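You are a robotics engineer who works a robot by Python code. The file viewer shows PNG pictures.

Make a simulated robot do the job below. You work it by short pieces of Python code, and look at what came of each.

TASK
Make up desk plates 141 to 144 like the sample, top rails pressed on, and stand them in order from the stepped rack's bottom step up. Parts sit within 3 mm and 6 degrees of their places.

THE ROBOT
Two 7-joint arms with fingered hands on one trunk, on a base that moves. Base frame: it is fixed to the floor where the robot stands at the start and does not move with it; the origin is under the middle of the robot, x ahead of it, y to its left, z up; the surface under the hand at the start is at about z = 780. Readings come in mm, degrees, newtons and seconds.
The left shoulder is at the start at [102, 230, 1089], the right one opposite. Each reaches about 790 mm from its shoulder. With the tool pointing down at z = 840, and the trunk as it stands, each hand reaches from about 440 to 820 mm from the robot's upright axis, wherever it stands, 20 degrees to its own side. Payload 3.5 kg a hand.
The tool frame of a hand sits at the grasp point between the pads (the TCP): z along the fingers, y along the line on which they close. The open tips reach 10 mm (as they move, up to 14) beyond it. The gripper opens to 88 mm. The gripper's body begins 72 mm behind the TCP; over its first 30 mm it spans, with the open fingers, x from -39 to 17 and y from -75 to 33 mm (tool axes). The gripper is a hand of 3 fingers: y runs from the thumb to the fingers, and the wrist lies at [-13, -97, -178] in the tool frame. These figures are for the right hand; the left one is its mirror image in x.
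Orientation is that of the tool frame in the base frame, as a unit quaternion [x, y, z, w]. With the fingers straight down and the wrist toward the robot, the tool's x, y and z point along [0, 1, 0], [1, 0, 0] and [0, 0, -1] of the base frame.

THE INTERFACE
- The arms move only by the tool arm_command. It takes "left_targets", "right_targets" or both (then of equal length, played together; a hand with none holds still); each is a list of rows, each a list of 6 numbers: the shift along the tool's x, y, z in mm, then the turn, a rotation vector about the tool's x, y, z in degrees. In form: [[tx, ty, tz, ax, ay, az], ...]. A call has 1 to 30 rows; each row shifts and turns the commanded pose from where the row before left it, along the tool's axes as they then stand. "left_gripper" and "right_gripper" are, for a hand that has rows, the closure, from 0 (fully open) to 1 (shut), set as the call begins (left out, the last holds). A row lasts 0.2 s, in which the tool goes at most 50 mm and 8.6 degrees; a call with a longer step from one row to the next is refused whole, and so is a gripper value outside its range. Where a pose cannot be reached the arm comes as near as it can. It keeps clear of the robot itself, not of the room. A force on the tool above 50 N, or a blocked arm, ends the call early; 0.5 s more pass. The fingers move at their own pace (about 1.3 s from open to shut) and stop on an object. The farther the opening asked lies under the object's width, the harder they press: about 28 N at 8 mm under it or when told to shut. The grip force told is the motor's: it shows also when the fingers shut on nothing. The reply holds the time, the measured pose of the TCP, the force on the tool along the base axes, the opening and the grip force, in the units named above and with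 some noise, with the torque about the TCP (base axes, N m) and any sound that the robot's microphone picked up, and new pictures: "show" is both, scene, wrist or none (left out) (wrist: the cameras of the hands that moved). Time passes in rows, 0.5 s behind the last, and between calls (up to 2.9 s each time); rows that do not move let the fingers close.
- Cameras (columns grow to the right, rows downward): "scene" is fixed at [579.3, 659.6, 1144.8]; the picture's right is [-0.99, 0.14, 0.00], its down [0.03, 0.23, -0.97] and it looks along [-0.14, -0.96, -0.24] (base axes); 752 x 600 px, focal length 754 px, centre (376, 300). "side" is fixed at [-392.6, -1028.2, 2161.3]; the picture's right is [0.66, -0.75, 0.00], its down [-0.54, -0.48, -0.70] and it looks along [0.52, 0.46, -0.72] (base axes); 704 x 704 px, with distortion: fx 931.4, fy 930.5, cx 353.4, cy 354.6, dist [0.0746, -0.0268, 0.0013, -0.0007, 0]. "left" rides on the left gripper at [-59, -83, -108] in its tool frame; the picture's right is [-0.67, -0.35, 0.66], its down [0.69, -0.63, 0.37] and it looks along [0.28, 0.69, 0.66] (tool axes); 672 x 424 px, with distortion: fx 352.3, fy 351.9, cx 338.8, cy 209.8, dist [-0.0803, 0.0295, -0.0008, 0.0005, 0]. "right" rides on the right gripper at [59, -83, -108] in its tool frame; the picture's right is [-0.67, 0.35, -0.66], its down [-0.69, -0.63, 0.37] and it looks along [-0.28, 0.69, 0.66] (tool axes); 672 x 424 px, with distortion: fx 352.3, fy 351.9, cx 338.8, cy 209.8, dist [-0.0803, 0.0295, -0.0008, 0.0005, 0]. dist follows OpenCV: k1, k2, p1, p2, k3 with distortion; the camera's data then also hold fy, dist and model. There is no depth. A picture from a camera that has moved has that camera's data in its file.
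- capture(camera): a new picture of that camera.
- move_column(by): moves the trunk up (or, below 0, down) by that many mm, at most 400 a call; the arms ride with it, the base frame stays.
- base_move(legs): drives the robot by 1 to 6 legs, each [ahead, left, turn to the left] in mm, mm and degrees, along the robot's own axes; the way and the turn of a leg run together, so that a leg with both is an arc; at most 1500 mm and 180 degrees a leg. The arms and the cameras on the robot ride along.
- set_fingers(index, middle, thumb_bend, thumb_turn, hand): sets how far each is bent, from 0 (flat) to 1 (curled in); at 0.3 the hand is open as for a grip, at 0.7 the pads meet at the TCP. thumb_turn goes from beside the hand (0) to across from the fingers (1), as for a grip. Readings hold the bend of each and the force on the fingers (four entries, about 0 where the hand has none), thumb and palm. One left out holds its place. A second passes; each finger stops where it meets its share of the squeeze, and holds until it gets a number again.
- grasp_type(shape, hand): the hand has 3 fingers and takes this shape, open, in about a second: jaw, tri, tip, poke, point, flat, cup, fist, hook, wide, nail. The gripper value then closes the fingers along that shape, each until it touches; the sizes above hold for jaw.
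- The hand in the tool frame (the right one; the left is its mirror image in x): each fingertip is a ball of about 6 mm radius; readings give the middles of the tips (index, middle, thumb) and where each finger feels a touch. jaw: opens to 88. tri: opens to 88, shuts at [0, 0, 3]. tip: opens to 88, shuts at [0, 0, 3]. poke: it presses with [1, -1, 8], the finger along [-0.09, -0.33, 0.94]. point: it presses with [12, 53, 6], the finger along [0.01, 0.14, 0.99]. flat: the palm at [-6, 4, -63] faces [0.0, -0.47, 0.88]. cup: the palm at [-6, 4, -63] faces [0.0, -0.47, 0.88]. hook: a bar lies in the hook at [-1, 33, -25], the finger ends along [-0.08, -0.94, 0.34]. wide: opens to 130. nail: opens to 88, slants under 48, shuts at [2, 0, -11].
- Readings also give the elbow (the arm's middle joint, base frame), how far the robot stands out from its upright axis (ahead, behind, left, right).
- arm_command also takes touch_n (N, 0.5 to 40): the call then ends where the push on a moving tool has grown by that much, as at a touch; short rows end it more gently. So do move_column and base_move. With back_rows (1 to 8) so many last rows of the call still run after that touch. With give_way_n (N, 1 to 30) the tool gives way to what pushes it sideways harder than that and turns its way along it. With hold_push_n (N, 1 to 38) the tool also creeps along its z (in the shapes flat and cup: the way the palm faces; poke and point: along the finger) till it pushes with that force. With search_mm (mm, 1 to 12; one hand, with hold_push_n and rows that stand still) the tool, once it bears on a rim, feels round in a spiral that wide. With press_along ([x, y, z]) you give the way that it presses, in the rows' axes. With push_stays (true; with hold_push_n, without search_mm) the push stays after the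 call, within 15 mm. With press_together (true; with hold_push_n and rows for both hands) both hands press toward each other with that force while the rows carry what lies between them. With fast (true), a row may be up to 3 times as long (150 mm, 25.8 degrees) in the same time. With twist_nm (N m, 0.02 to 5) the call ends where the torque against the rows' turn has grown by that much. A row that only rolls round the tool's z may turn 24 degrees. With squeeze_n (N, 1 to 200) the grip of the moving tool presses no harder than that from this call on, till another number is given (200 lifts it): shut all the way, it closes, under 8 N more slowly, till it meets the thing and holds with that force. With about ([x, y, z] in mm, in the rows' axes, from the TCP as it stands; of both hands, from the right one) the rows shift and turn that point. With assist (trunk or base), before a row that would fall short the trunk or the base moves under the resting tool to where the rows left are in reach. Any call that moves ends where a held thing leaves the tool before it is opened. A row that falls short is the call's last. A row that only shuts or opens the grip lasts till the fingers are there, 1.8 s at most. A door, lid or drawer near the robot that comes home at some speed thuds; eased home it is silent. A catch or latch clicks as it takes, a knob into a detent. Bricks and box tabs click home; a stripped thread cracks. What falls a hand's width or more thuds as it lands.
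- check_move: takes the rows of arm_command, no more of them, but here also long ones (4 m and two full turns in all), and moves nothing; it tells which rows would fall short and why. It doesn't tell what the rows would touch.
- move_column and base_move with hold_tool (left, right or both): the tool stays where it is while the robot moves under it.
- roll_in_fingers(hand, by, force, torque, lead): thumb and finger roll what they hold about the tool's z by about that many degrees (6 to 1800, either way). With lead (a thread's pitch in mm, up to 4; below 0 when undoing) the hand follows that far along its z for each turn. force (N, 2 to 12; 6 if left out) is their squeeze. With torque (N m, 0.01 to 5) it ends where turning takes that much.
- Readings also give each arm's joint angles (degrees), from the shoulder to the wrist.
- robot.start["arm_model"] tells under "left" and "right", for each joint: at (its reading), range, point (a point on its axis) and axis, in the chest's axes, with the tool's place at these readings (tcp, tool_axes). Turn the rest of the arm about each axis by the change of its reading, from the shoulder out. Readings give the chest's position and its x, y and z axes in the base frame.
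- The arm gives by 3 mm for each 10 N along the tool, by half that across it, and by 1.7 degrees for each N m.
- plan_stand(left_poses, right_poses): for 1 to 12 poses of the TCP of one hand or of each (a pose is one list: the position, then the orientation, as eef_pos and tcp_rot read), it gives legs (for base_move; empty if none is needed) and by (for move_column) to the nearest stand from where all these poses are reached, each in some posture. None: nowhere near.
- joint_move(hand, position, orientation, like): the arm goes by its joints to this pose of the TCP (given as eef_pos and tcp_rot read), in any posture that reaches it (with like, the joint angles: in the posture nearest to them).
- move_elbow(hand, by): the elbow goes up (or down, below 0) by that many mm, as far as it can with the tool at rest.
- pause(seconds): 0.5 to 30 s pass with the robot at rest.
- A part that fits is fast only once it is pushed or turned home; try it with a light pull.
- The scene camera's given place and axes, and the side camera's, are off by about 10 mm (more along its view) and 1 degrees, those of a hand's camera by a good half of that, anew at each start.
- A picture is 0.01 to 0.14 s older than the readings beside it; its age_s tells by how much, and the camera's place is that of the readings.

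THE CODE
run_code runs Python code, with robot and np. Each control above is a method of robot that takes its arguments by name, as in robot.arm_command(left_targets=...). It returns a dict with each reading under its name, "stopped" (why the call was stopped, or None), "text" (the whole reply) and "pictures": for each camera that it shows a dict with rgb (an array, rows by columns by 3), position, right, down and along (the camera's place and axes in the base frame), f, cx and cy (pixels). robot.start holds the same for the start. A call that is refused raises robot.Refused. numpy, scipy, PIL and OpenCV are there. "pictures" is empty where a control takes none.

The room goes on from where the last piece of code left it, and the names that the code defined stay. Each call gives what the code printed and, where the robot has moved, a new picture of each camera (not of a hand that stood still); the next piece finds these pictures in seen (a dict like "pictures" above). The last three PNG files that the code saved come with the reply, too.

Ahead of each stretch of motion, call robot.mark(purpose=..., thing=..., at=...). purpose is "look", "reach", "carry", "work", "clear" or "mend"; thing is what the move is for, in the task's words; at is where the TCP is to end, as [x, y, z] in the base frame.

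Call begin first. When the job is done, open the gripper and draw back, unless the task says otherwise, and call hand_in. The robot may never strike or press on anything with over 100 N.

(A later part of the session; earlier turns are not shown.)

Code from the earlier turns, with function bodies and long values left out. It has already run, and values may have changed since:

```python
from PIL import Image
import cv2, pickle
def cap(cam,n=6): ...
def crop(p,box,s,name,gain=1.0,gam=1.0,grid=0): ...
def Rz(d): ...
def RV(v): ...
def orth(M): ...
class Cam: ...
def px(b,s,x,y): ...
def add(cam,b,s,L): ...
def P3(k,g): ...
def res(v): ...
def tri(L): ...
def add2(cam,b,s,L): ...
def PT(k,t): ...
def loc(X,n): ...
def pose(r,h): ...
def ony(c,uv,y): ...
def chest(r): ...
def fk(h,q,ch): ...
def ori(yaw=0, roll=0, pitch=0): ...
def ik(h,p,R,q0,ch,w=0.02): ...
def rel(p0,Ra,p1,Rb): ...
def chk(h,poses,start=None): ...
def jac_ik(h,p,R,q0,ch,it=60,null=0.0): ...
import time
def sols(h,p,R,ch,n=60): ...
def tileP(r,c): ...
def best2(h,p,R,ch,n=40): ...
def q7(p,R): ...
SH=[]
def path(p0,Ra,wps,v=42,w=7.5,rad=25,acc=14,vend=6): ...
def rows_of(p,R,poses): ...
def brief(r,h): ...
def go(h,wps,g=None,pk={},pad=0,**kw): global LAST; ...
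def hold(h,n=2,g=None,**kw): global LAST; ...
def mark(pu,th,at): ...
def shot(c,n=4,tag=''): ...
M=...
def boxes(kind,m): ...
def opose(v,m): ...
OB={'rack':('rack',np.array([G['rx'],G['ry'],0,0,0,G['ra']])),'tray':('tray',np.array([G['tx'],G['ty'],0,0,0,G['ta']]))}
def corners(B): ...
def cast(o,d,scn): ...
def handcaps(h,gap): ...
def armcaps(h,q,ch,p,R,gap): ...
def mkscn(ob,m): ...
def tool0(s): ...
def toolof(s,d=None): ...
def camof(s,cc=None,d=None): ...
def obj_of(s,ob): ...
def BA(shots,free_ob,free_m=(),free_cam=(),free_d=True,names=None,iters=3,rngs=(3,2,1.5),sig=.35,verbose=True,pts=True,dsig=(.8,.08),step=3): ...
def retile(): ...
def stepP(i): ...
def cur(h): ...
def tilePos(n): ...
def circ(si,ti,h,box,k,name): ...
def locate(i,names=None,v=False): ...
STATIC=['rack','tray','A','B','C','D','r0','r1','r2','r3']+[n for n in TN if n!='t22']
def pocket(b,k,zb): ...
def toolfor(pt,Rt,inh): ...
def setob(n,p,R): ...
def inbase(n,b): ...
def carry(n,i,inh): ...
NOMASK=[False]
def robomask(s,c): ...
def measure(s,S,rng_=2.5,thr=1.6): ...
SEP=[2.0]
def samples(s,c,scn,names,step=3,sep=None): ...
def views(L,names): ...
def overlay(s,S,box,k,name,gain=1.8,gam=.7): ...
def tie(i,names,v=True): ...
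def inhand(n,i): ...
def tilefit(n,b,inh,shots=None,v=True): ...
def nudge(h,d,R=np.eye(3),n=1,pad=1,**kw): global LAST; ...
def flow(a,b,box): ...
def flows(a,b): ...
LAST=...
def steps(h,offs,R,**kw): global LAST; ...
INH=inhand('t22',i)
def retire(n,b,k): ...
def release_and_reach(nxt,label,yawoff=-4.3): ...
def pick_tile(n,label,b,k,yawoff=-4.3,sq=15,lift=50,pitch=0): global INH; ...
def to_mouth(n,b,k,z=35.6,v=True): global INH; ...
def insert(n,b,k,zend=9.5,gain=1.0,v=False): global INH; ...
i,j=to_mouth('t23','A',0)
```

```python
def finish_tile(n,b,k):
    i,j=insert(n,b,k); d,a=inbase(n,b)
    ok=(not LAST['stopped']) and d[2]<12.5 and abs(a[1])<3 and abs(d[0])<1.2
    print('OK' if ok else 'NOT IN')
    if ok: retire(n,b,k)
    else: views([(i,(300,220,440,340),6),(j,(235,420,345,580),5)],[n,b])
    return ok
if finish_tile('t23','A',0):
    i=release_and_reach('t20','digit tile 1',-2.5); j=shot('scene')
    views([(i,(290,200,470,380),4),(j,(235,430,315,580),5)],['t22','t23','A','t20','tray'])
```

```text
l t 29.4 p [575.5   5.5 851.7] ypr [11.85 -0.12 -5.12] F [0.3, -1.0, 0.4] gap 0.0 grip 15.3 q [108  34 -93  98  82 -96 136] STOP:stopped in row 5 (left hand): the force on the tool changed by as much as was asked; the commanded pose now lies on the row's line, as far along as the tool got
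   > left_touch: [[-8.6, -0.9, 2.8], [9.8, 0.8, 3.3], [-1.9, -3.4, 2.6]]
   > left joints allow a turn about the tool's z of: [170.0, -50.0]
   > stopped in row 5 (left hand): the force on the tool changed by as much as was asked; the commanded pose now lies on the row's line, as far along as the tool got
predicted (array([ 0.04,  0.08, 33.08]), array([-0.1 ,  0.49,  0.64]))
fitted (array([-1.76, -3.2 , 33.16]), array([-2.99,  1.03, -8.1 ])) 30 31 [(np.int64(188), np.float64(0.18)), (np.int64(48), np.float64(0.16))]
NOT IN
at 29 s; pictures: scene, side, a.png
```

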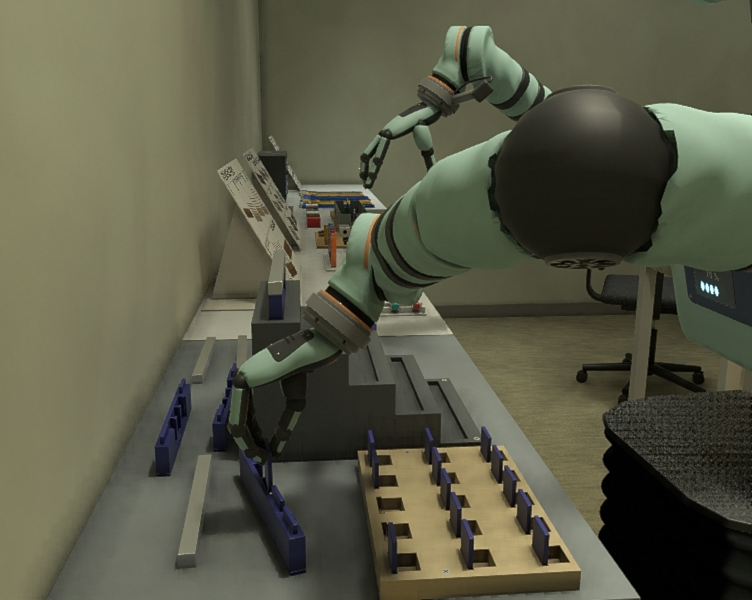

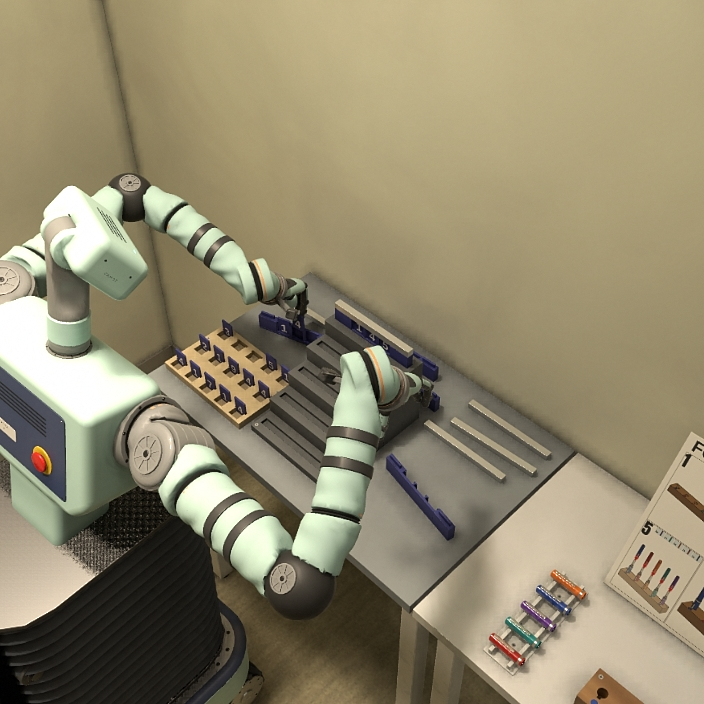

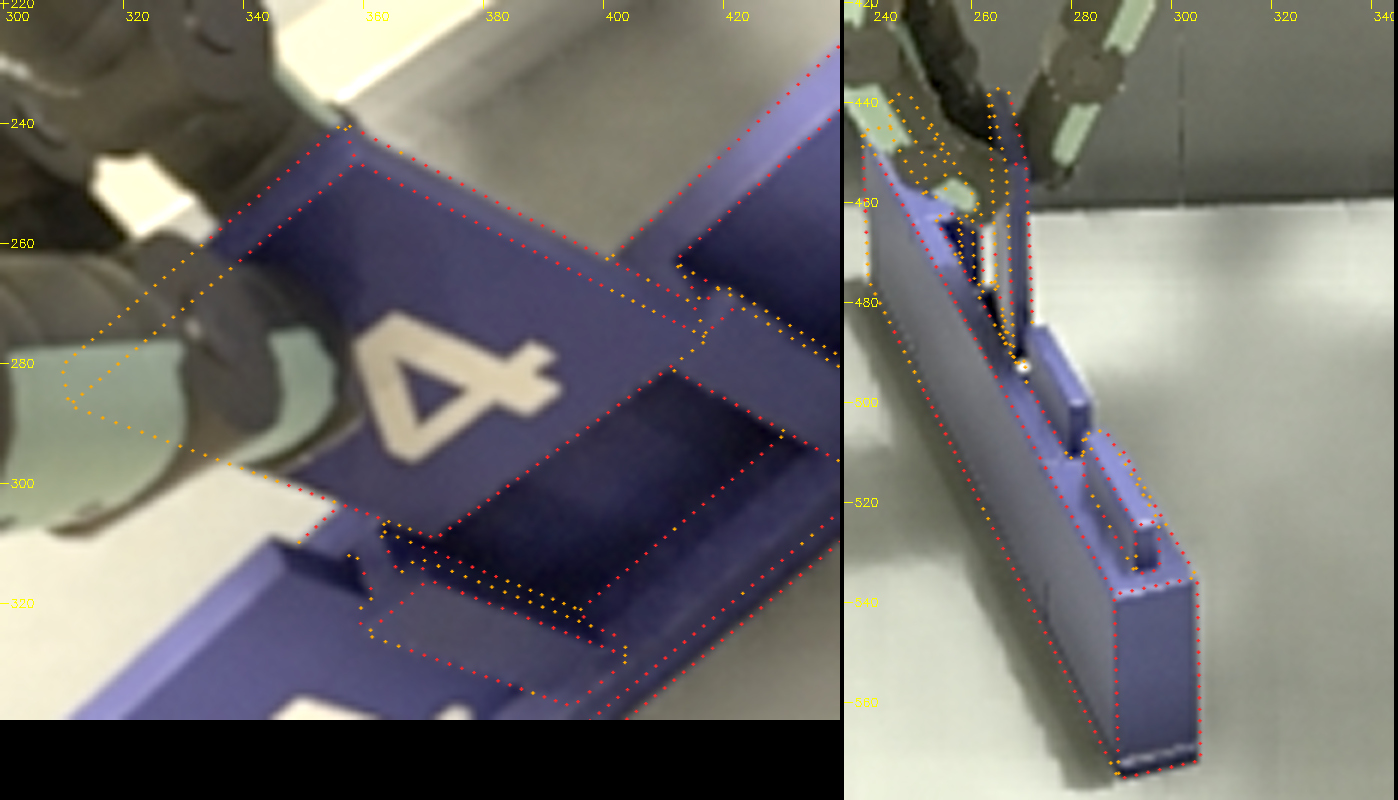

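```python
print(LAST['left_fingertips'],LAST['left_finger forces'],LAST['left_bend'],SH[28]['rd']['left_fingertips'])
def refit(names,i,j=None,dof=(0,1,5),ref=None,v=True,rngs=(4,2,1.5)):
    if j is not None:
        c=camof(SH[j]); c.cx,c.cy=SH[j]['cx'],SH[j]['cy']
    ref=ref or [n for n in STATIC if n not in names]
    BA([k for k in (i,j) if k is not None],{n:list(dof) for n in names},names=list(names)+ref,pts=False,rngs=rngs,dsig=(1.5,.1),verbose=False)
    if v:
        for n in names: print(n,OB[n][1])
print(OB['A'][1]); A0=OB['A'][1].copy()
refit(['A'],28,29); refit(['A'],30,31,dof=(0,1,2,4,5))
a=np.hstack([crop(SH[k],(235,420,315,580),5,None,2,.7,20) for k in (29,31)]); Image.fromarray(a).save('a.png')
a=np.hstack([crop(SH[k],(280,190,440,340),4,None,2.2,.7,20) for k in (28,30)]); Image.fromarray(a).save('b.png')
```

```text
[[-8.9, 2.2, 2.2], [8.6, 5.4, 3.9], [-1.6, -7.8, 2.0]] [8.9, 5.7, 0.1, 0.0, 14.7, 0.0] [0.71, 0.7, 0.68, 1.0] [[-6.3, 4.2, 3.1], [9.3, 3.6, 3.2], [-0.8, -7.0, 1.5]]
[576.27   3.98   0.     0.     0.    13.49]
A [576.24   4.08   0.     0.     0.    13.5 ]
A [576.19   4.05   0.42   0.     0.41  13.41]
at 29 s; pictures: a.png, b.png
```

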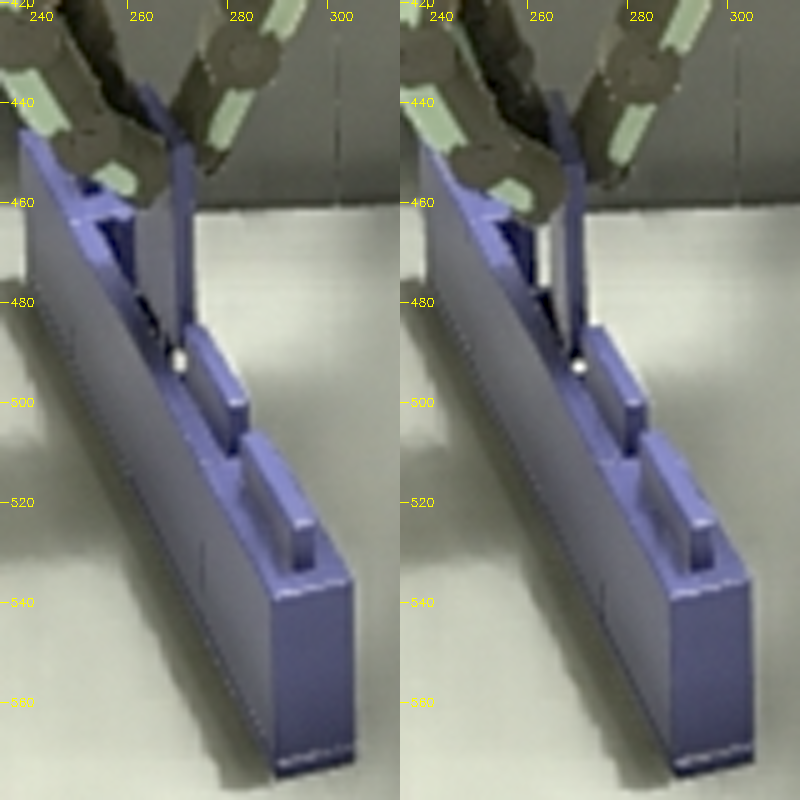

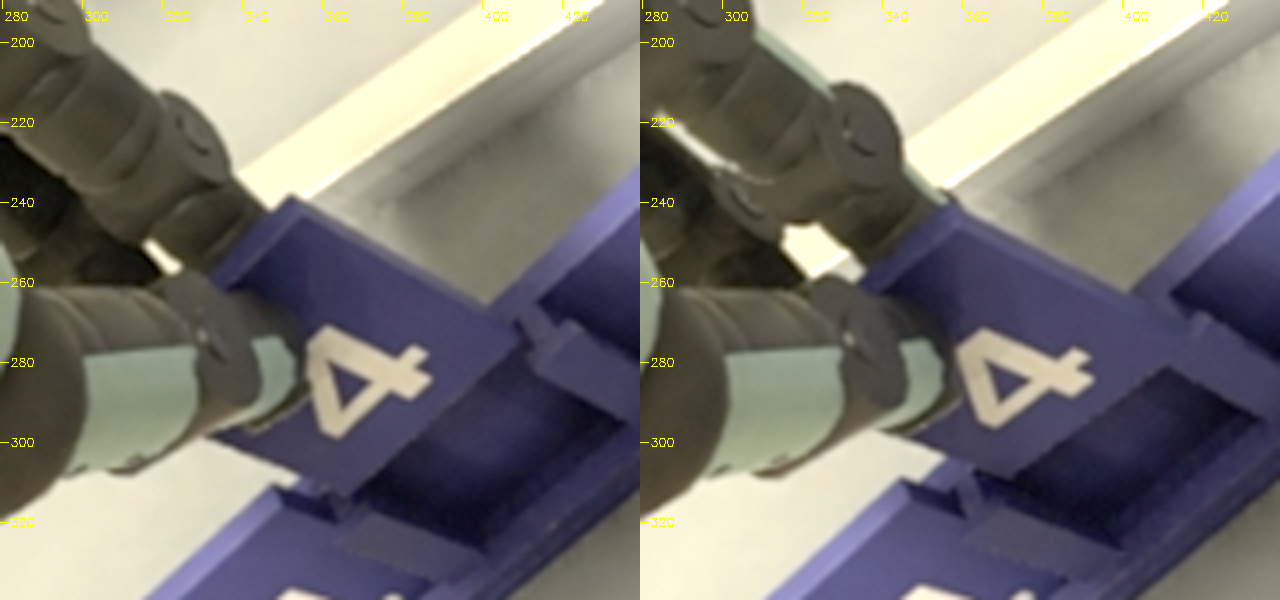

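```python
OB['A']=('base',np.array([576.25,4.05,0,0,0,13.5]))
INH=inhand('t23',30)
mark('mend','digit tile 4',cur('left')[0]+[0,0,7])
steps('left',[[0,0,2],[0,0,5],[0,0,7],[0,0,7],[0,0,7]],np.eye(3),squeeze_n=8,left_gripper=1.0)
print(LAST['left_fingertips'],LAST['left_finger forces'])
i,j=tilefit('t23','A',INH); INH=inhand('t23',i); print(INH[0]); refit(['A'],i,j)
```

```text
l t 30.6 p [575.8   4.6 859.9] ypr [11.85 -0.12 -5.12] F [-0.1, 0.4, -0.6] gap 0.2 grip 7.4 q [109  35 -92  98  83 -96 136] 
   > left_mean force: [0.14, 0.18, 0.0]
   > left_touch: [[-5.8, 1.3, 2.7], [8.1, -0.9, 3.2], [-1.0, -2.8, 3.2]]
   > right_mean force: [-0.27, -0.2, -0.21]
   > left joints allow a turn about the tool's z of: [170.0, -50.0]
[[-5.2, 4.6, 3.4], [8.4, 3.7, 3.2], [-1.6, -7.8, 2.0]] [4.8, 3.1, 0.1, 0.0, 7.9, 0.0]
predicted (array([-2.46, -3.29, 40.91]), array([-3.  ,  0.87, -8.07]))
fitted (array([-2.06, -1.99, 42.04]), array([-1.81,  1.57, -0.92])) 32 33 [(np.int64(108), np.float64(0.25)), (np.int64(57), np.float64(0.32))]
[-1.47 -1.11 -2.2 ]
A [576.41   3.91   0.     0.     0.    13.47]
at 31 s; pictures: scene, left, side, a.png
```

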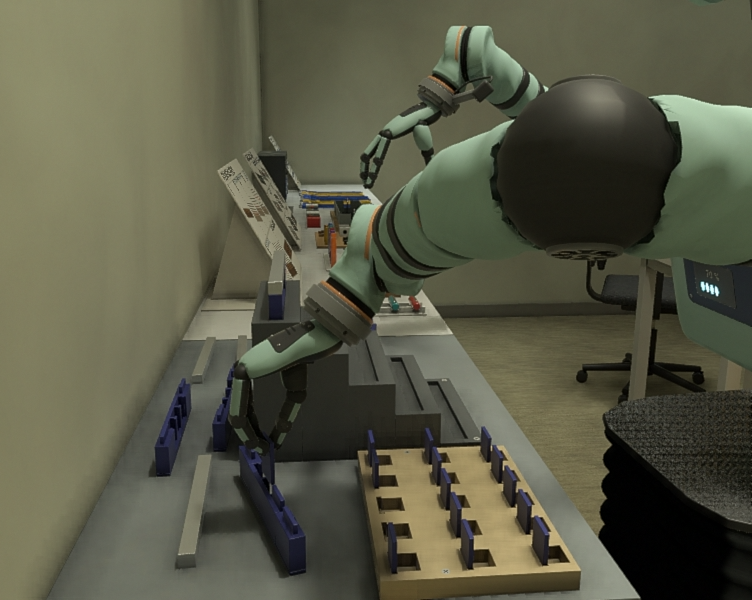

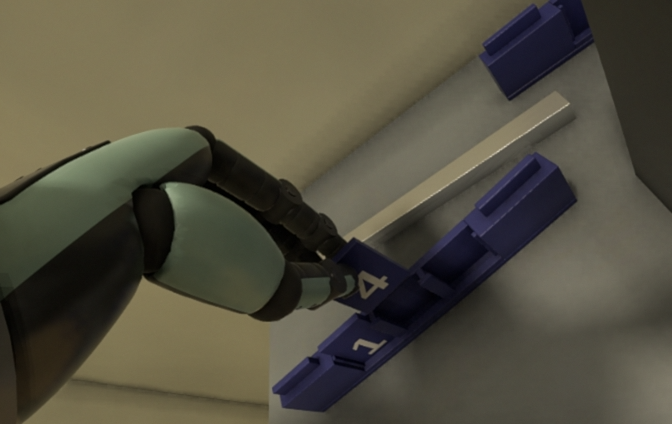

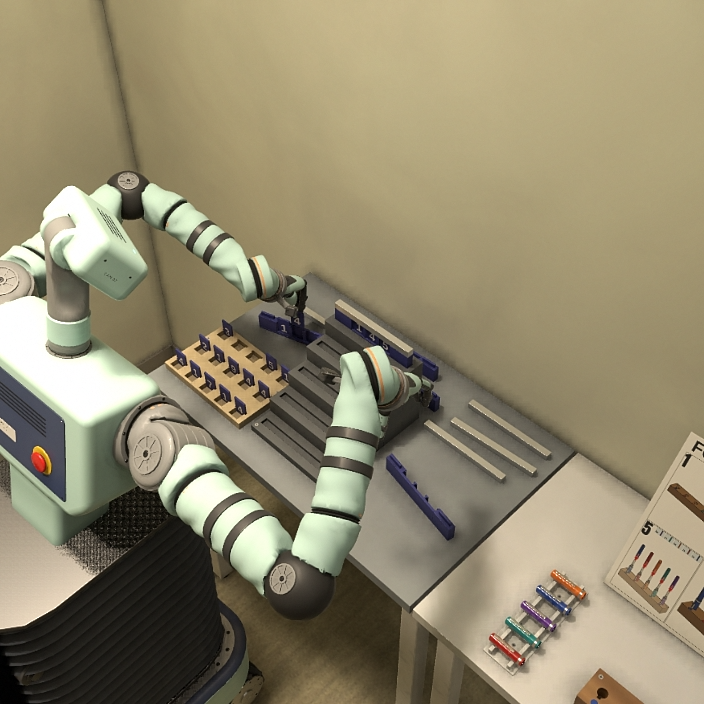

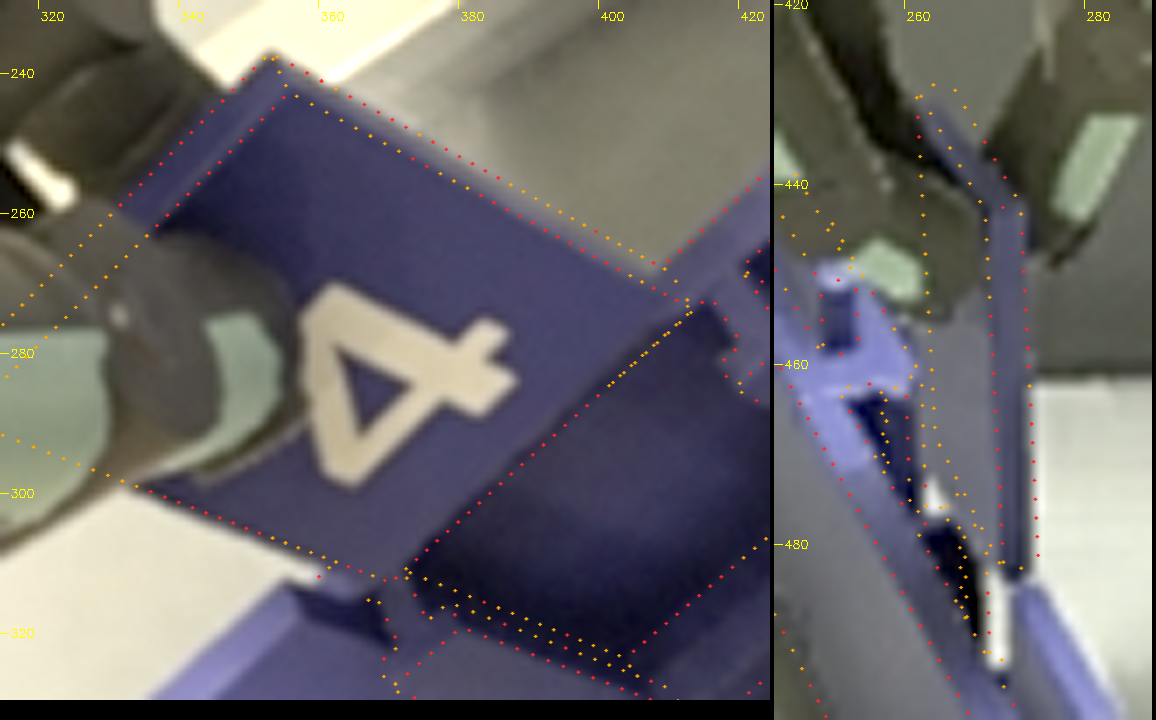

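```python
def score(shots):
    t=0
    for k in shots:
        S=SH[k]['S']; t+=np.exp(-.5*(S['off'][S['ok']]/.4)**2).sum()*(2 if SH[k]['cam']=='scene' else 1)
    return t
def tilefit(n,b,inh,shots=None,v=True,multi=True):
    i,j=shots or (shot('left'),shot('scene'))
    SEP[0]=2.0; NOMASK[0]=False
    carry(n,i,inh); locate(i,[b]+[k for k in ('r0','B','rack','tray') if k in STATIC and k!=b]); carry(n,i,inh); tie(j,[b],False)
    print('predicted',*inbase(n,b))
    NOMASK[0]=True; SEP[0]=1.2; v0=OB[n][1].copy(); out=[]
    for d in ([[0,0],[3,0],[-2,0],[0,3],[0,-3],[3,3],[3,-3]] if multi else [[0,0]]):
        OB[n]=('tile',v0+[0,0,0,0,d[0],d[1]])
        BA([i,j],{n:[0,1,2,3,4,5]},free_d=False,names=[n],pts=False,rngs=(3,2,1.5,1.2,1.2),iters=5,step=1.2,verbose=False)
        out.append((score([i,j]),OB[n][1].copy()))
    out.sort(key=lambda x:-x[0]); NOMASK[0]=False
    for sc,vv in out[2::-1]: OB[n]=('tile',vv); print('fitted %.0f'%sc,*inbase(n,b))
    u,w=camof(SH[j]).proj(opose(OB[n][1],M)[0]).astype(int)
    if v: views([(i,(315,230,425,330),6),(j,(u-20,w-10,u+22,w+60),8)],[n,b])
    SEP[0]=2.0; return i,j
OB['A']=('base',np.array([576.25,4.05,0,0,0,13.5]))
t0=time.time(); i,j=tilefit('t23','A',INH,(32,33)); INH=inhand('t23',i); print(time.time()-t0)
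```

```text
predicted [-2.06 -2.   42.04] [-1.81  1.57 -0.92]
fitted 234 [-0.62 -0.43 41.21] [0.04 0.39 2.58]
fitted 234 [-0.62 -0.43 41.21] [0.04 0.39 2.58]
fitted 234 [-0.62 -0.43 41.2 ] [0.04 0.39 2.59]
5.453328847885132
at 31 s; pictures: a.png
```

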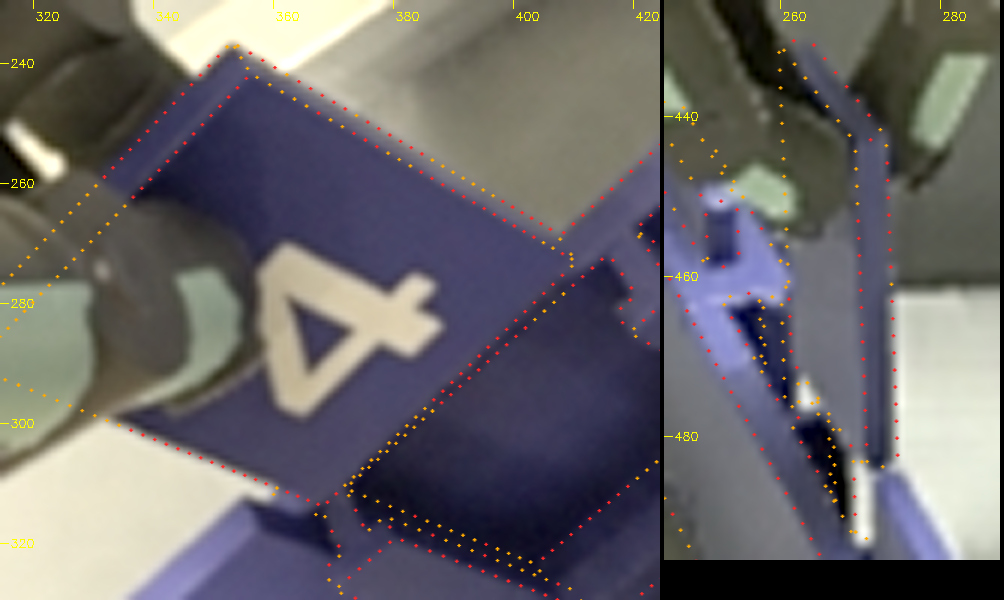

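```python
def insert(n,b,k,zend=9.5,gain=1.0,v=False):
    d,a=inbase(n,b); Rb=opose(OB[b][1],M)[1]; ex,ey=-gain*d[0],gain*(k*M['pp']-d[1]); L=d[2]-zend; g=d[2]-M['hH']
    steps('left',[[ex,ey,-z] for z in (g*.25,g*.6,g,g+.7,g+1.4,g+2.2,g+3.2,g+5,g+8,g+12.5,g+17,L-2,L)],Rb,touch_n=1.8)
    return tilefit(n,b,INH,v=v,multi=bool(LAST['stopped']))
def aligned(n,b,k,tol=.6):
    d,a=inbase(n,b); return abs(d[0])<tol and abs(d[1]-k*M['pp'])<tol+.3 and abs(a[2])<1.0 and abs(a[1])<1.5 and abs(a[0])<1.2
mark('carry','digit tile 4',toolfor(*pocket('A',0,9.5),INH)[0])
i,j=to_mouth('t23','A',0)
if aligned('t23','A',0): ok=finish_tile('t23','A',0)
```

```text
l t 31.5 p [576.5   6.3 853.1] ypr [ 9.5  -0.07 -5.77] F [-0.2, 0.7, -0.1] gap 1.0 grip 8.0 q [108  35 -92  99  80 -95 134] 
   > left_touch: [[-6.1, 1.0, 2.9], [8.5, -0.6, 3.7], [-0.8, -3.4, 2.4]]
   > left joints allow a turn about the tool's z of: [170.0, -50.0]
predicted [ 0.14 -0.22 35.47] [-0.05 -0.17  0.02]
fitted 248 [-0.08  0.2  35.46] [0.44 0.32 0.54]
fitted 248 [-0.08  0.2  35.46] [0.44 0.32 0.54]
fitted 248 [-0.08  0.2  35.46] [0.44 0.32 0.54]
l t 34.6 p [575.7   5.6 828.4] ypr [ 9.5  -0.07 -5.77] F [-0.6, -0.8, 0.3] gap 1.6 grip 7.9 q [105  34 -94  98  77 -94 135] 
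   > left_touch: [[-4.8, 1.8, 3.0], [8.7, -0.6, 2.5], [-0.4, -4.3, 1.6]]
   > left joints allow a turn about the tool's z of: [60.0, -50.0]
predicted [ 0.27  0.08 10.18] [0.38 0.28 0.54]
fitted 111 [-0.2   1.39 10.65] [2.08 0.69 0.29]
OK
at 35 s; pictures: scene, left, side, a.png
```

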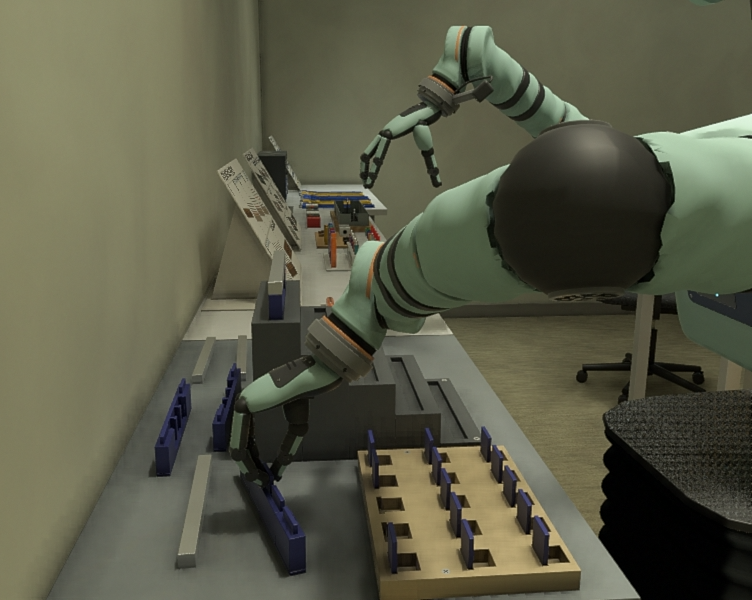

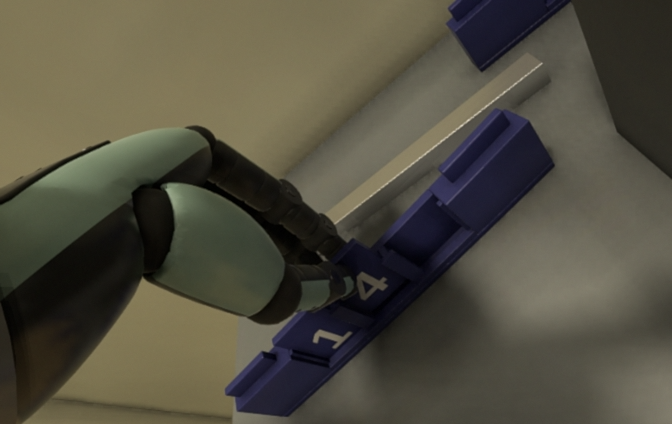

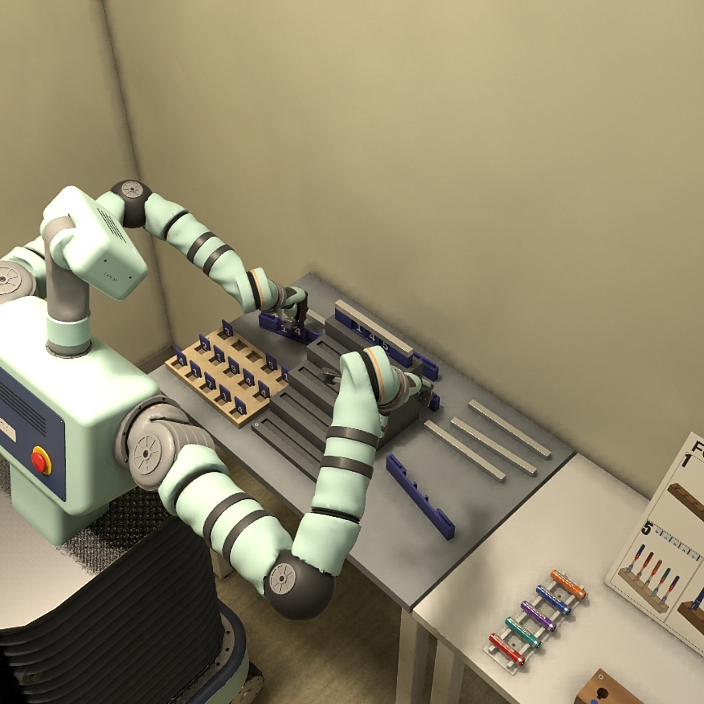

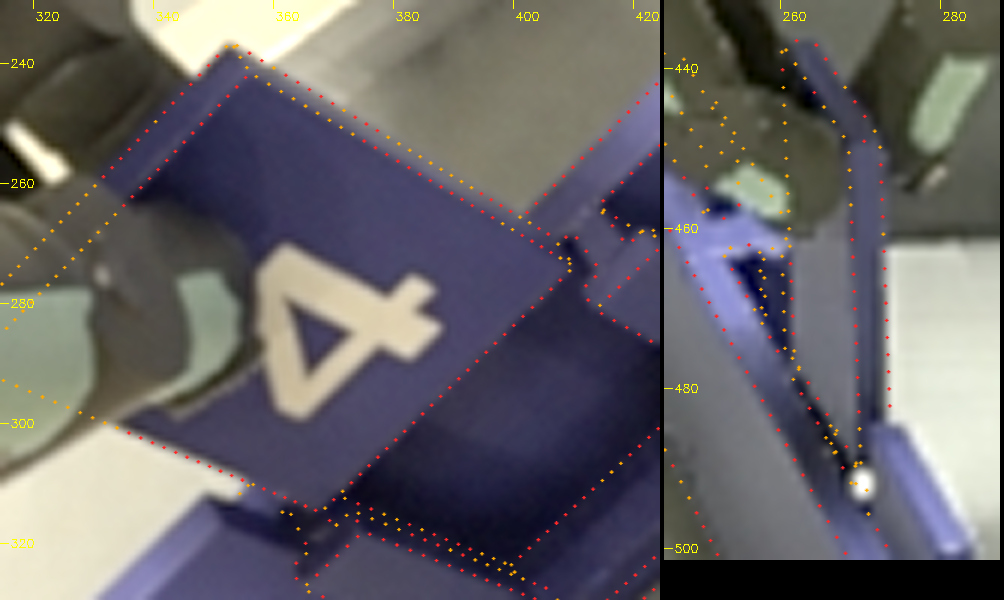

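```python
def clearance(h,p,R,gap,q=None,ch=None,skip=(),extra=None):
    ch=ch or chest(LAST)
    if q is None: q=LAST[h+'_joint angles']
    q,e=jac_ik(h,np.array(p,float),R,q,ch,null=.3,it=25)
    C=armcaps(h,q,ch,np.array(p,float),R,gap); X=np.vstack([np.linspace(a,b,12) for a,b,r in C]); rr=np.repeat([c[2] for c in C],12)
    out={}
    for nm,B,po,Ro in mkscn({k:v for k,v in OB.items() if k not in skip},M):
        L=(X-po)@Ro; d=np.linalg.norm(np.maximum(np.maximum(B[:,0][:,None]-L,L-B[:,1][:,None]),0),axis=-1).min(0)-rr; out[nm]=(d.min(),d.argmin()//12)
    d=708+(X[:,1]+595)*.053-X[:,0]-rr; out['wall']=(d.min(),d.argmin()//12)
    d=X[:,2]-M['zt']-rr; out['table']=(d.min(),d.argmin()//12)
    return sorted([(round(float(v[0]),1),k,int(v[1])) for k,v in out.items()])[:3],np.round(q).astype(int),round(float(e),1)
print(clearance('left',tilePos('t20'),ori(-6,0,-3),21,skip=['t20']))
_rr=release_and_reach
def release_and_reach(nxt,label,yawoff=-3,pitch=-3):
    p,R=cur('left'); mark('clear','digit tile',p+[0,0,25])
    steps('left',[[0,0,.5],[0,0,1]],np.eye(3),left_gripper=0.76)
    p,R=cur('left'); t=tilePos(nxt); Rg=ori(OB['tray'][1][5]+yawoff,0,pitch)
    mark('reach',label,t+[0,0,-1])
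    go('left',[(p+[0,0,32],R),(t+[6,0,42],Rg),(t+[0,0,22],Rg)],pk=dict(v=34,acc=10,rad=14,vend=5))
    i=shot('left'); locate(i); print('at',toolof(SH[i])[0]-t); return i
i=release_and_reach('t20','digit tile 1')
if np.linalg.norm((toolof(SH[i])[0]-tilePos('t20'))[:2])<3:
    i,j=pick_tile('t20','digit tile 1','A',-1,yawoff=-3,sq=8,pitch=-3)
```

```text
([(14.3, 'rack', 3), (16.3, 'tray', 8), (20.7, 't21', 4)], array([106,  26, -93, 109,  77, -97, 139]), 0.0)
l t 36.2 p [575.9   5.8 828.3] ypr [ 9.5  -0.07 -5.77] F [-0.5, -0.4, -0.2] gap 20.9 grip 0.1 q [105  34 -94  98  76 -94 135] 
   > left joints allow a turn about the tool's z of: [60.0, -50.0]
l t 38.4 p [471.5 -68.  845.8] ypr [-6.   -0.09 -3.01] F [-0.7, -0.2, 0.3] gap 20.9 grip 0.0 q [109  28 -91 111  81 -98 139] 
   > left joints allow a turn about the tool's z of: [180.0, -30.0]
at [ 0.93 -0.95 20.94]
l t 39.3 p [469.7 -68.8 823.9] ypr [-6.    0.08 -3.  ] F [-0.4, -0.1, -0.5] gap 20.9 grip 0.1 q [107  26 -93 110  78 -97 139] 
   > left joints allow a turn about the tool's z of: [70.0, -30.0]
l t 40.6 p [470.1 -68.7 824. ] ypr [-6.   -0.09 -3.01] F [0.1, -0.5, 0.3] gap 0.4 grip 7.3 q [107  26 -93 110  78 -97 139] 
   > left_mean force: [0.15, 0.01, 0.13]
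   > left_touch: [[-4.8, -0.6, 3.3], [9.5, -0.4, 2.8], [0.0, -4.3, 2.6]]
   > right_mean force: [0.01, -0.25, 0.07]
   > left joints allow a turn about the tool's z of: [70.0, -30.0]
in hand [ 0.87 -0.76 -0.73] [5.7, 1.5, 0.1, 0.0, 6.8, 0.1]
l t 43.3 p [585.4 -28.7 863. ] ypr [10.39 -0.1  -2.92] F [0.6, -0.7, 0.1] gap 0.4 grip 8.3 q [108  29 -90  90  86 -96 130] 
   > left_touch: [[-4.8, -1.1, 3.1], [9.4, -0.6, 3.4], [0.1, -4.1, 2.6]]
   > left joints allow a turn about the tool's z of: [150.0, -50.0]
predicted [  0.14 -33.78  44.54] [ 0.01  0.17 -0.15]
fitted 240 [ -1.65 -33.44  44.09] [ 0.39  1.37 -5.46]
fitted 241 [ -1.65 -33.44  44.09] [ 0.39  1.37 -5.46]
fitted 241 [ -1.65 -33.44  44.09] [ 0.39  1.37 -5.46]
at 43 s; pictures: scene, left, side, a.png
```

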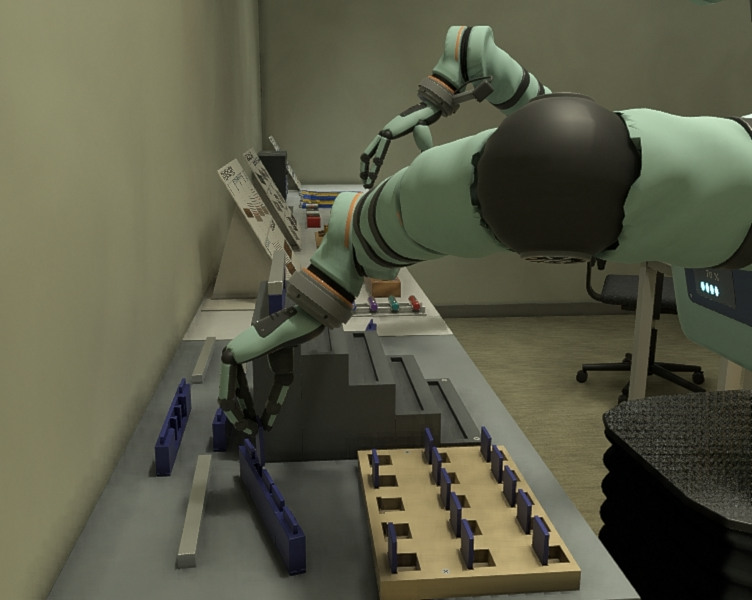

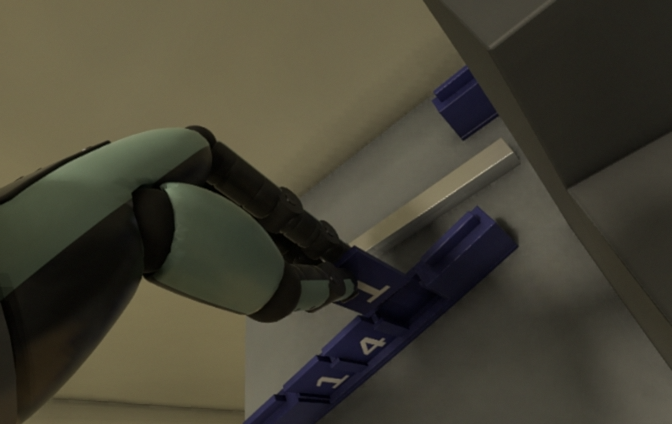

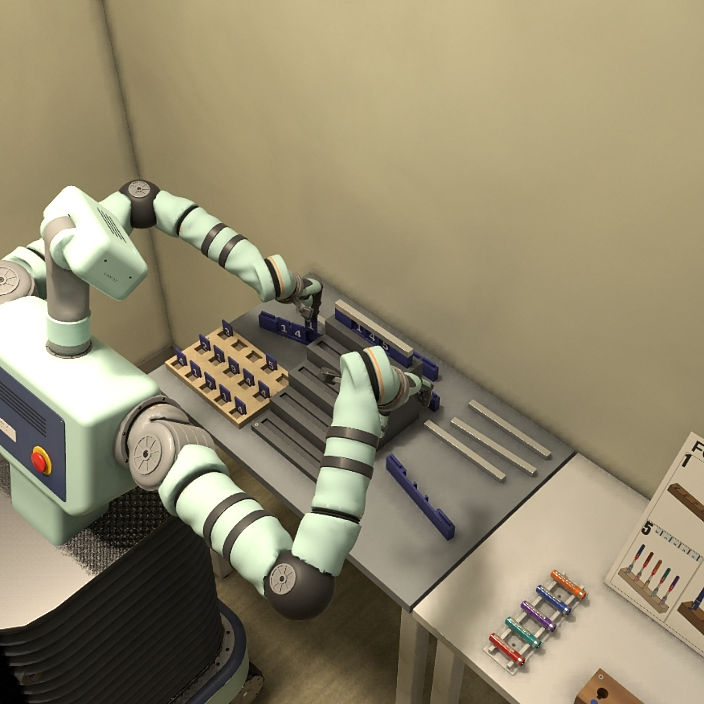

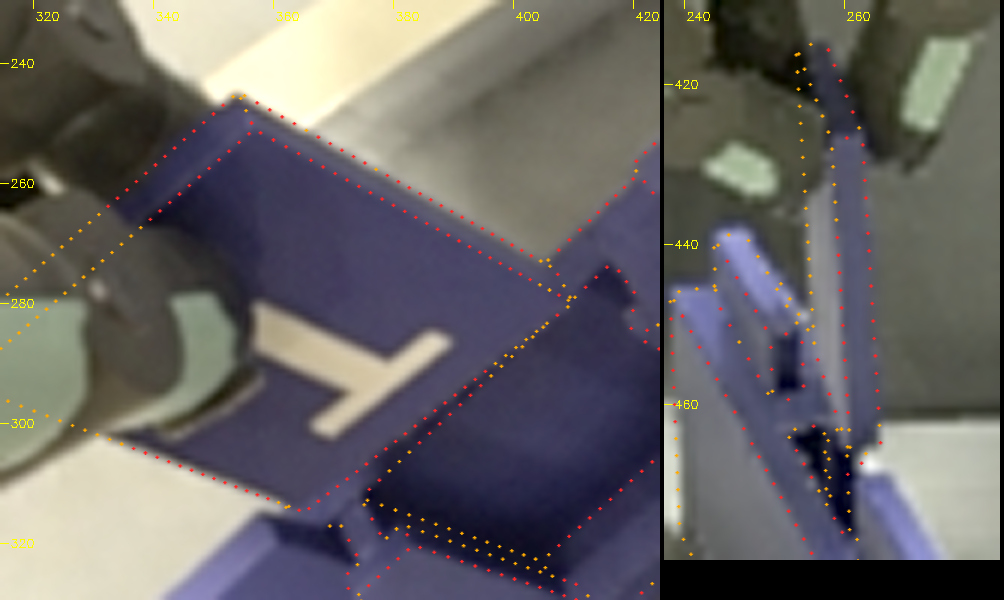

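```python
pa,Ra=toolfor(*pocket('A',-1,9.5),INH)
print(pa,clearance('left',pa,Ra,1,skip=['t20','A','t23']))
print(pa+Ra@[-59,-83,-108], camof(SH[i]).t, toolof(SH[i])[1].T@(camof(SH[i]).t-toolof(SH[i])[0]))
p,R=opose(OB['rack'][1],M); print(p+R@[4*M['D'],M['W']/2,M['h0']+4*M['H']], opose(OB['rS'][1],M)[0]+R@[-7,94,0])
def drawcaps(si,h,box,k,name,which=range(11,14)):
    s=SH[si]; c=camof(s); a=crop(s,box,k,None,1.6,.7,20); p,R=pose(s['rd'],h); C=handcaps(h,s['rd'][h+'_finger_gap'])
    for w in which:
        for X in np.linspace(p+R@C[w][0],p+R@C[w][1],3):
            x,y=(c.proj(X)-box[:2]+.5)*k; cv2.circle(a,(int(x),int(y)),int(k*c.fx*C[w][2]/((X-c.t)@c.R[:,2])),(255,0,0),1)
    if name: Image.fromarray(a).save(name)
    return a
Image.fromarray(np.hstack([drawcaps(0,'right',(400,20,520,130),5,None),drawcaps(1,'left',(180,120,270,230),5,None)])).save('a.png')
```

```text
[586.21 -29.66 826.94] ([(11.9, 'rack', 12), (30.3, 'S', 12), (36.1, 'rS', 12)], array([105,  24, -92,  85,  83, -97, 137]), 0.0)
[ 515.02 -110.67  928.94] [ 503.32 -105.49  962.41] [ -59.82  -89.37 -105.51]
[ 538.56 -111.97  934.11] [ 555.76 -123.57  962.15]
at 43 s; pictures: a.png
```

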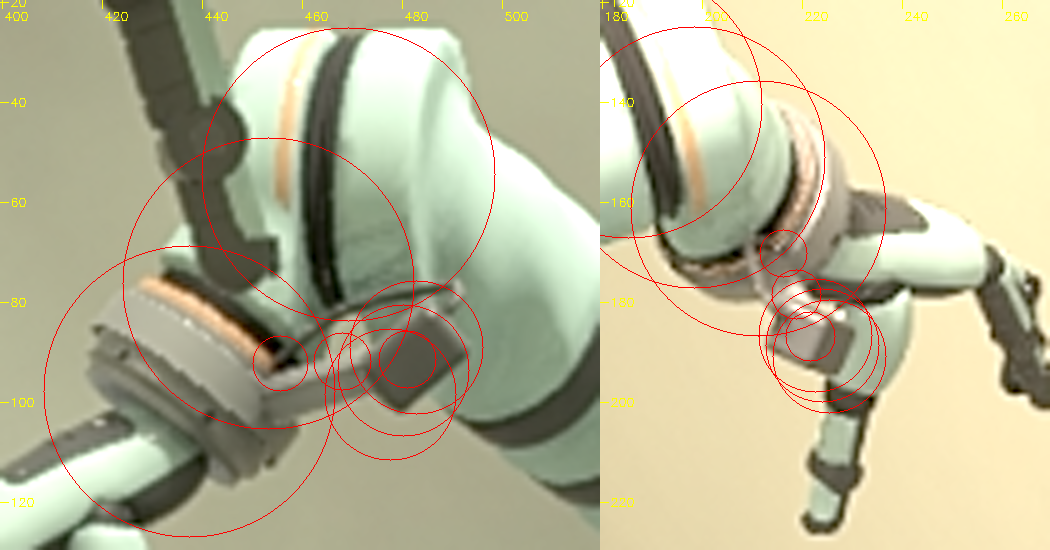

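```python
i,j=to_mouth('t20','A',-1)
if aligned('t20','A',-1): ok=finish_tile('t20','A',-1)
```

```text
l t 44.4 p [585.5 -28.8 855. ] ypr [15.69 -0.44 -4.36] F [0.2, -0.1, -0.4] gap 0.4 grip 8.2 q [110  27 -92  88  87 -98 138] 
   > left_touch: [[-4.7, -0.6, 3.0], [8.7, 0.3, 2.6], [0.1, -4.6, 2.7]]
   > left joints allow a turn about the tool's z of: [150.0, -50.0]
predicted [  0.53 -34.52  36.12] [-0.35 -0.23 -0.25]
fitted 256 [  0.49 -34.31  35.99] [-0.05  0.16 -0.51]
fitted 256 [  0.49 -34.31  35.99] [-0.05  0.16 -0.51]
fitted 257 [  0.49 -34.31  35.99] [-0.05  0.16 -0.51]
l t 47.4 p [585.9 -28.5 828.2] ypr [15.76 -0.51 -4.27] F [-0.6, 0.0, -0.5] gap 0.4 grip 7.9 q [107  26 -94  87  84 -96 139] 
   > left_touch: [[-5.3, -1.5, 3.3], [10.0, 0.3, 2.4], [0.5, -5.4, 3.0]]
   > left joints allow a turn about the tool's z of: [150.0, -50.0]
predicted [ -0.1  -34.24   8.34] [ 0.11  0.26 -0.42]
fitted 93 [  0.19 -33.19   8.8 ] [ 1.76 -1.1   1.33]
OK
at 47 s; pictures: scene, left, side, a.png
```

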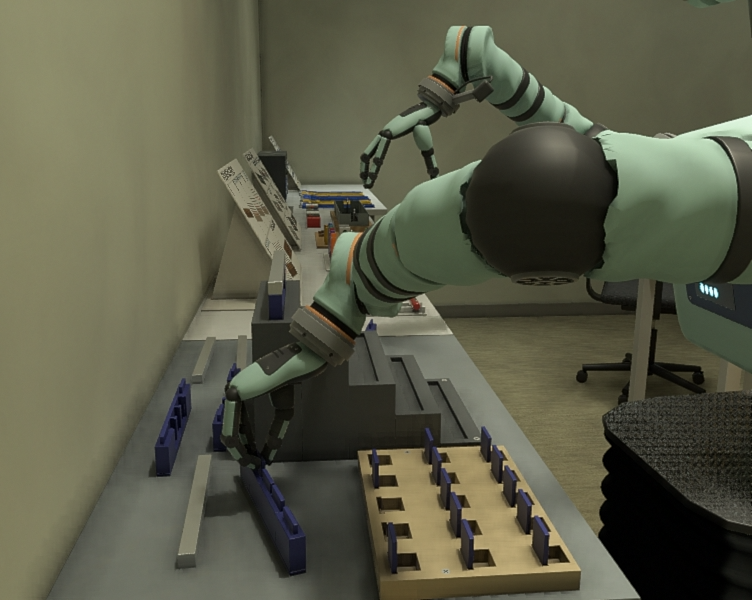

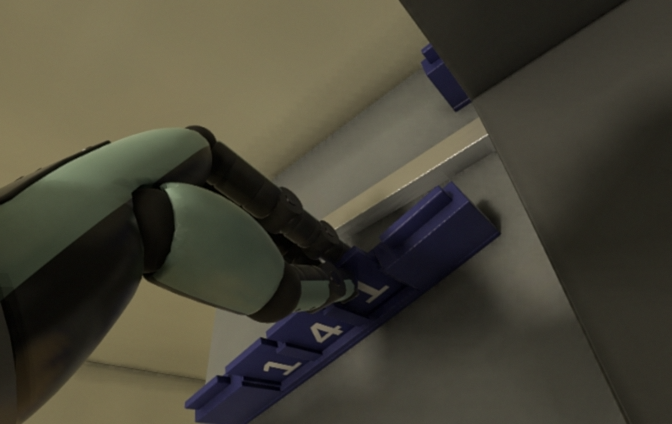

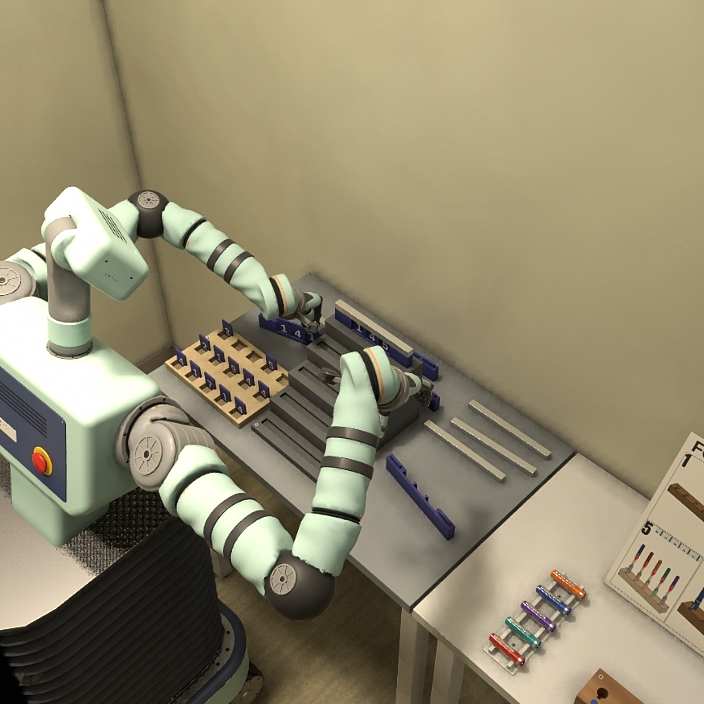

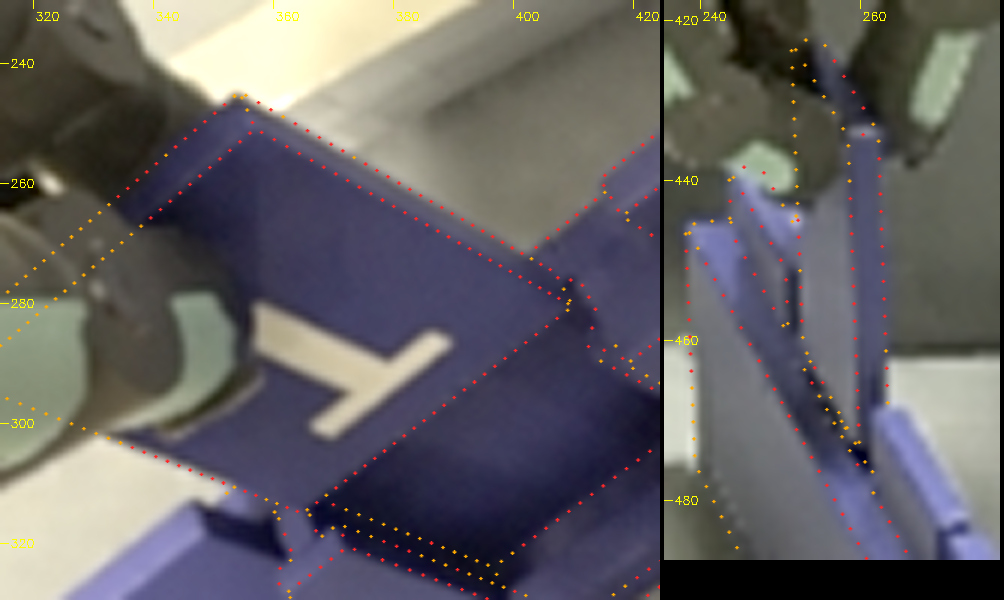

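```python
def chk(h,poses):
    p,R=cur(h); return robot.check_move(**{h+'_targets':rows_of(p,R,[(np.array(a,float),b) for a,b in poses])})['text'].split('\n')[0]
for k in range(4):
    s=stepP(k)+[0,0,38]
    print(k,s,chk('left',[([576,4,900],ori(13)),([470,-40,960],ori(-3)),(s+[0,0,70],ori(-3)),(s,ori(-3))]))
    print(k,chk('right',[([576,4,1000],ori(13)),([576,4,823],ori(13)),([470,-40,960],ori(-3)),(s+[0,0,70],ori(-3)),(s,ori(-3))]))
r0p=opose(OB['r0'][1],M)[0]
print(clearance('left',r0p+[0,0,11],ori(-1),30,skip=['r0']),chk('left',[([586,-29,870],ori(10)),(r0p+[0,0,80],ori(-1)),(r0p+[0,0,11],ori(-1))]))
```

```text
0 [ 357.47 -206.8   831.02] every row is in reach
0 right hand would fall short: row 1, 2, 3, 4, 5 (row 1: the arm would meet the other arm; short by 108.0 mm and 3.0 degrees; the last pose is in reach with the trunk moved by 100.0 mm; with assist the robot looks for a place from which the rows are in reach)
1 [ 407.62 -209.47  866.29] every row is in reach
1 right hand would fall short: row 1, 2, 3, 4, 5 (row 1: the arm would meet the other arm; short by 108.0 mm and 3.0 degrees; another posture of the arm reaches the last pose; with assist the robot looks for a place from which the rows are in reach)
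2 [ 457.78 -212.14  901.56] every row is in reach
2 right hand would fall short: row 1, 2, 3, 4 (row 1: the arm would meet the other arm; short by 108.0 mm and 3.0 degrees; another posture of the arm reaches the last pose; with assist the robot looks for a place from which the rows are in reach)
3 [ 507.93 -214.81  936.84] every row is in reach
3 right hand would fall short: row 1, 2, 3, 4 (row 1: the arm would meet the other arm; short by 108.0 mm and 3.0 degrees; another posture of the arm reaches the last pose; with assist the robot looks for a place from which the rows are in reach)
([(0.5, 'table', 0), (11.1, 'rack', 12), (12.2, 't20', 10)], array([ 99,  25, -89,  70,  74, -72, 100]), 0.0) every row is in reach
at 47 s; pictures: scene, side
```

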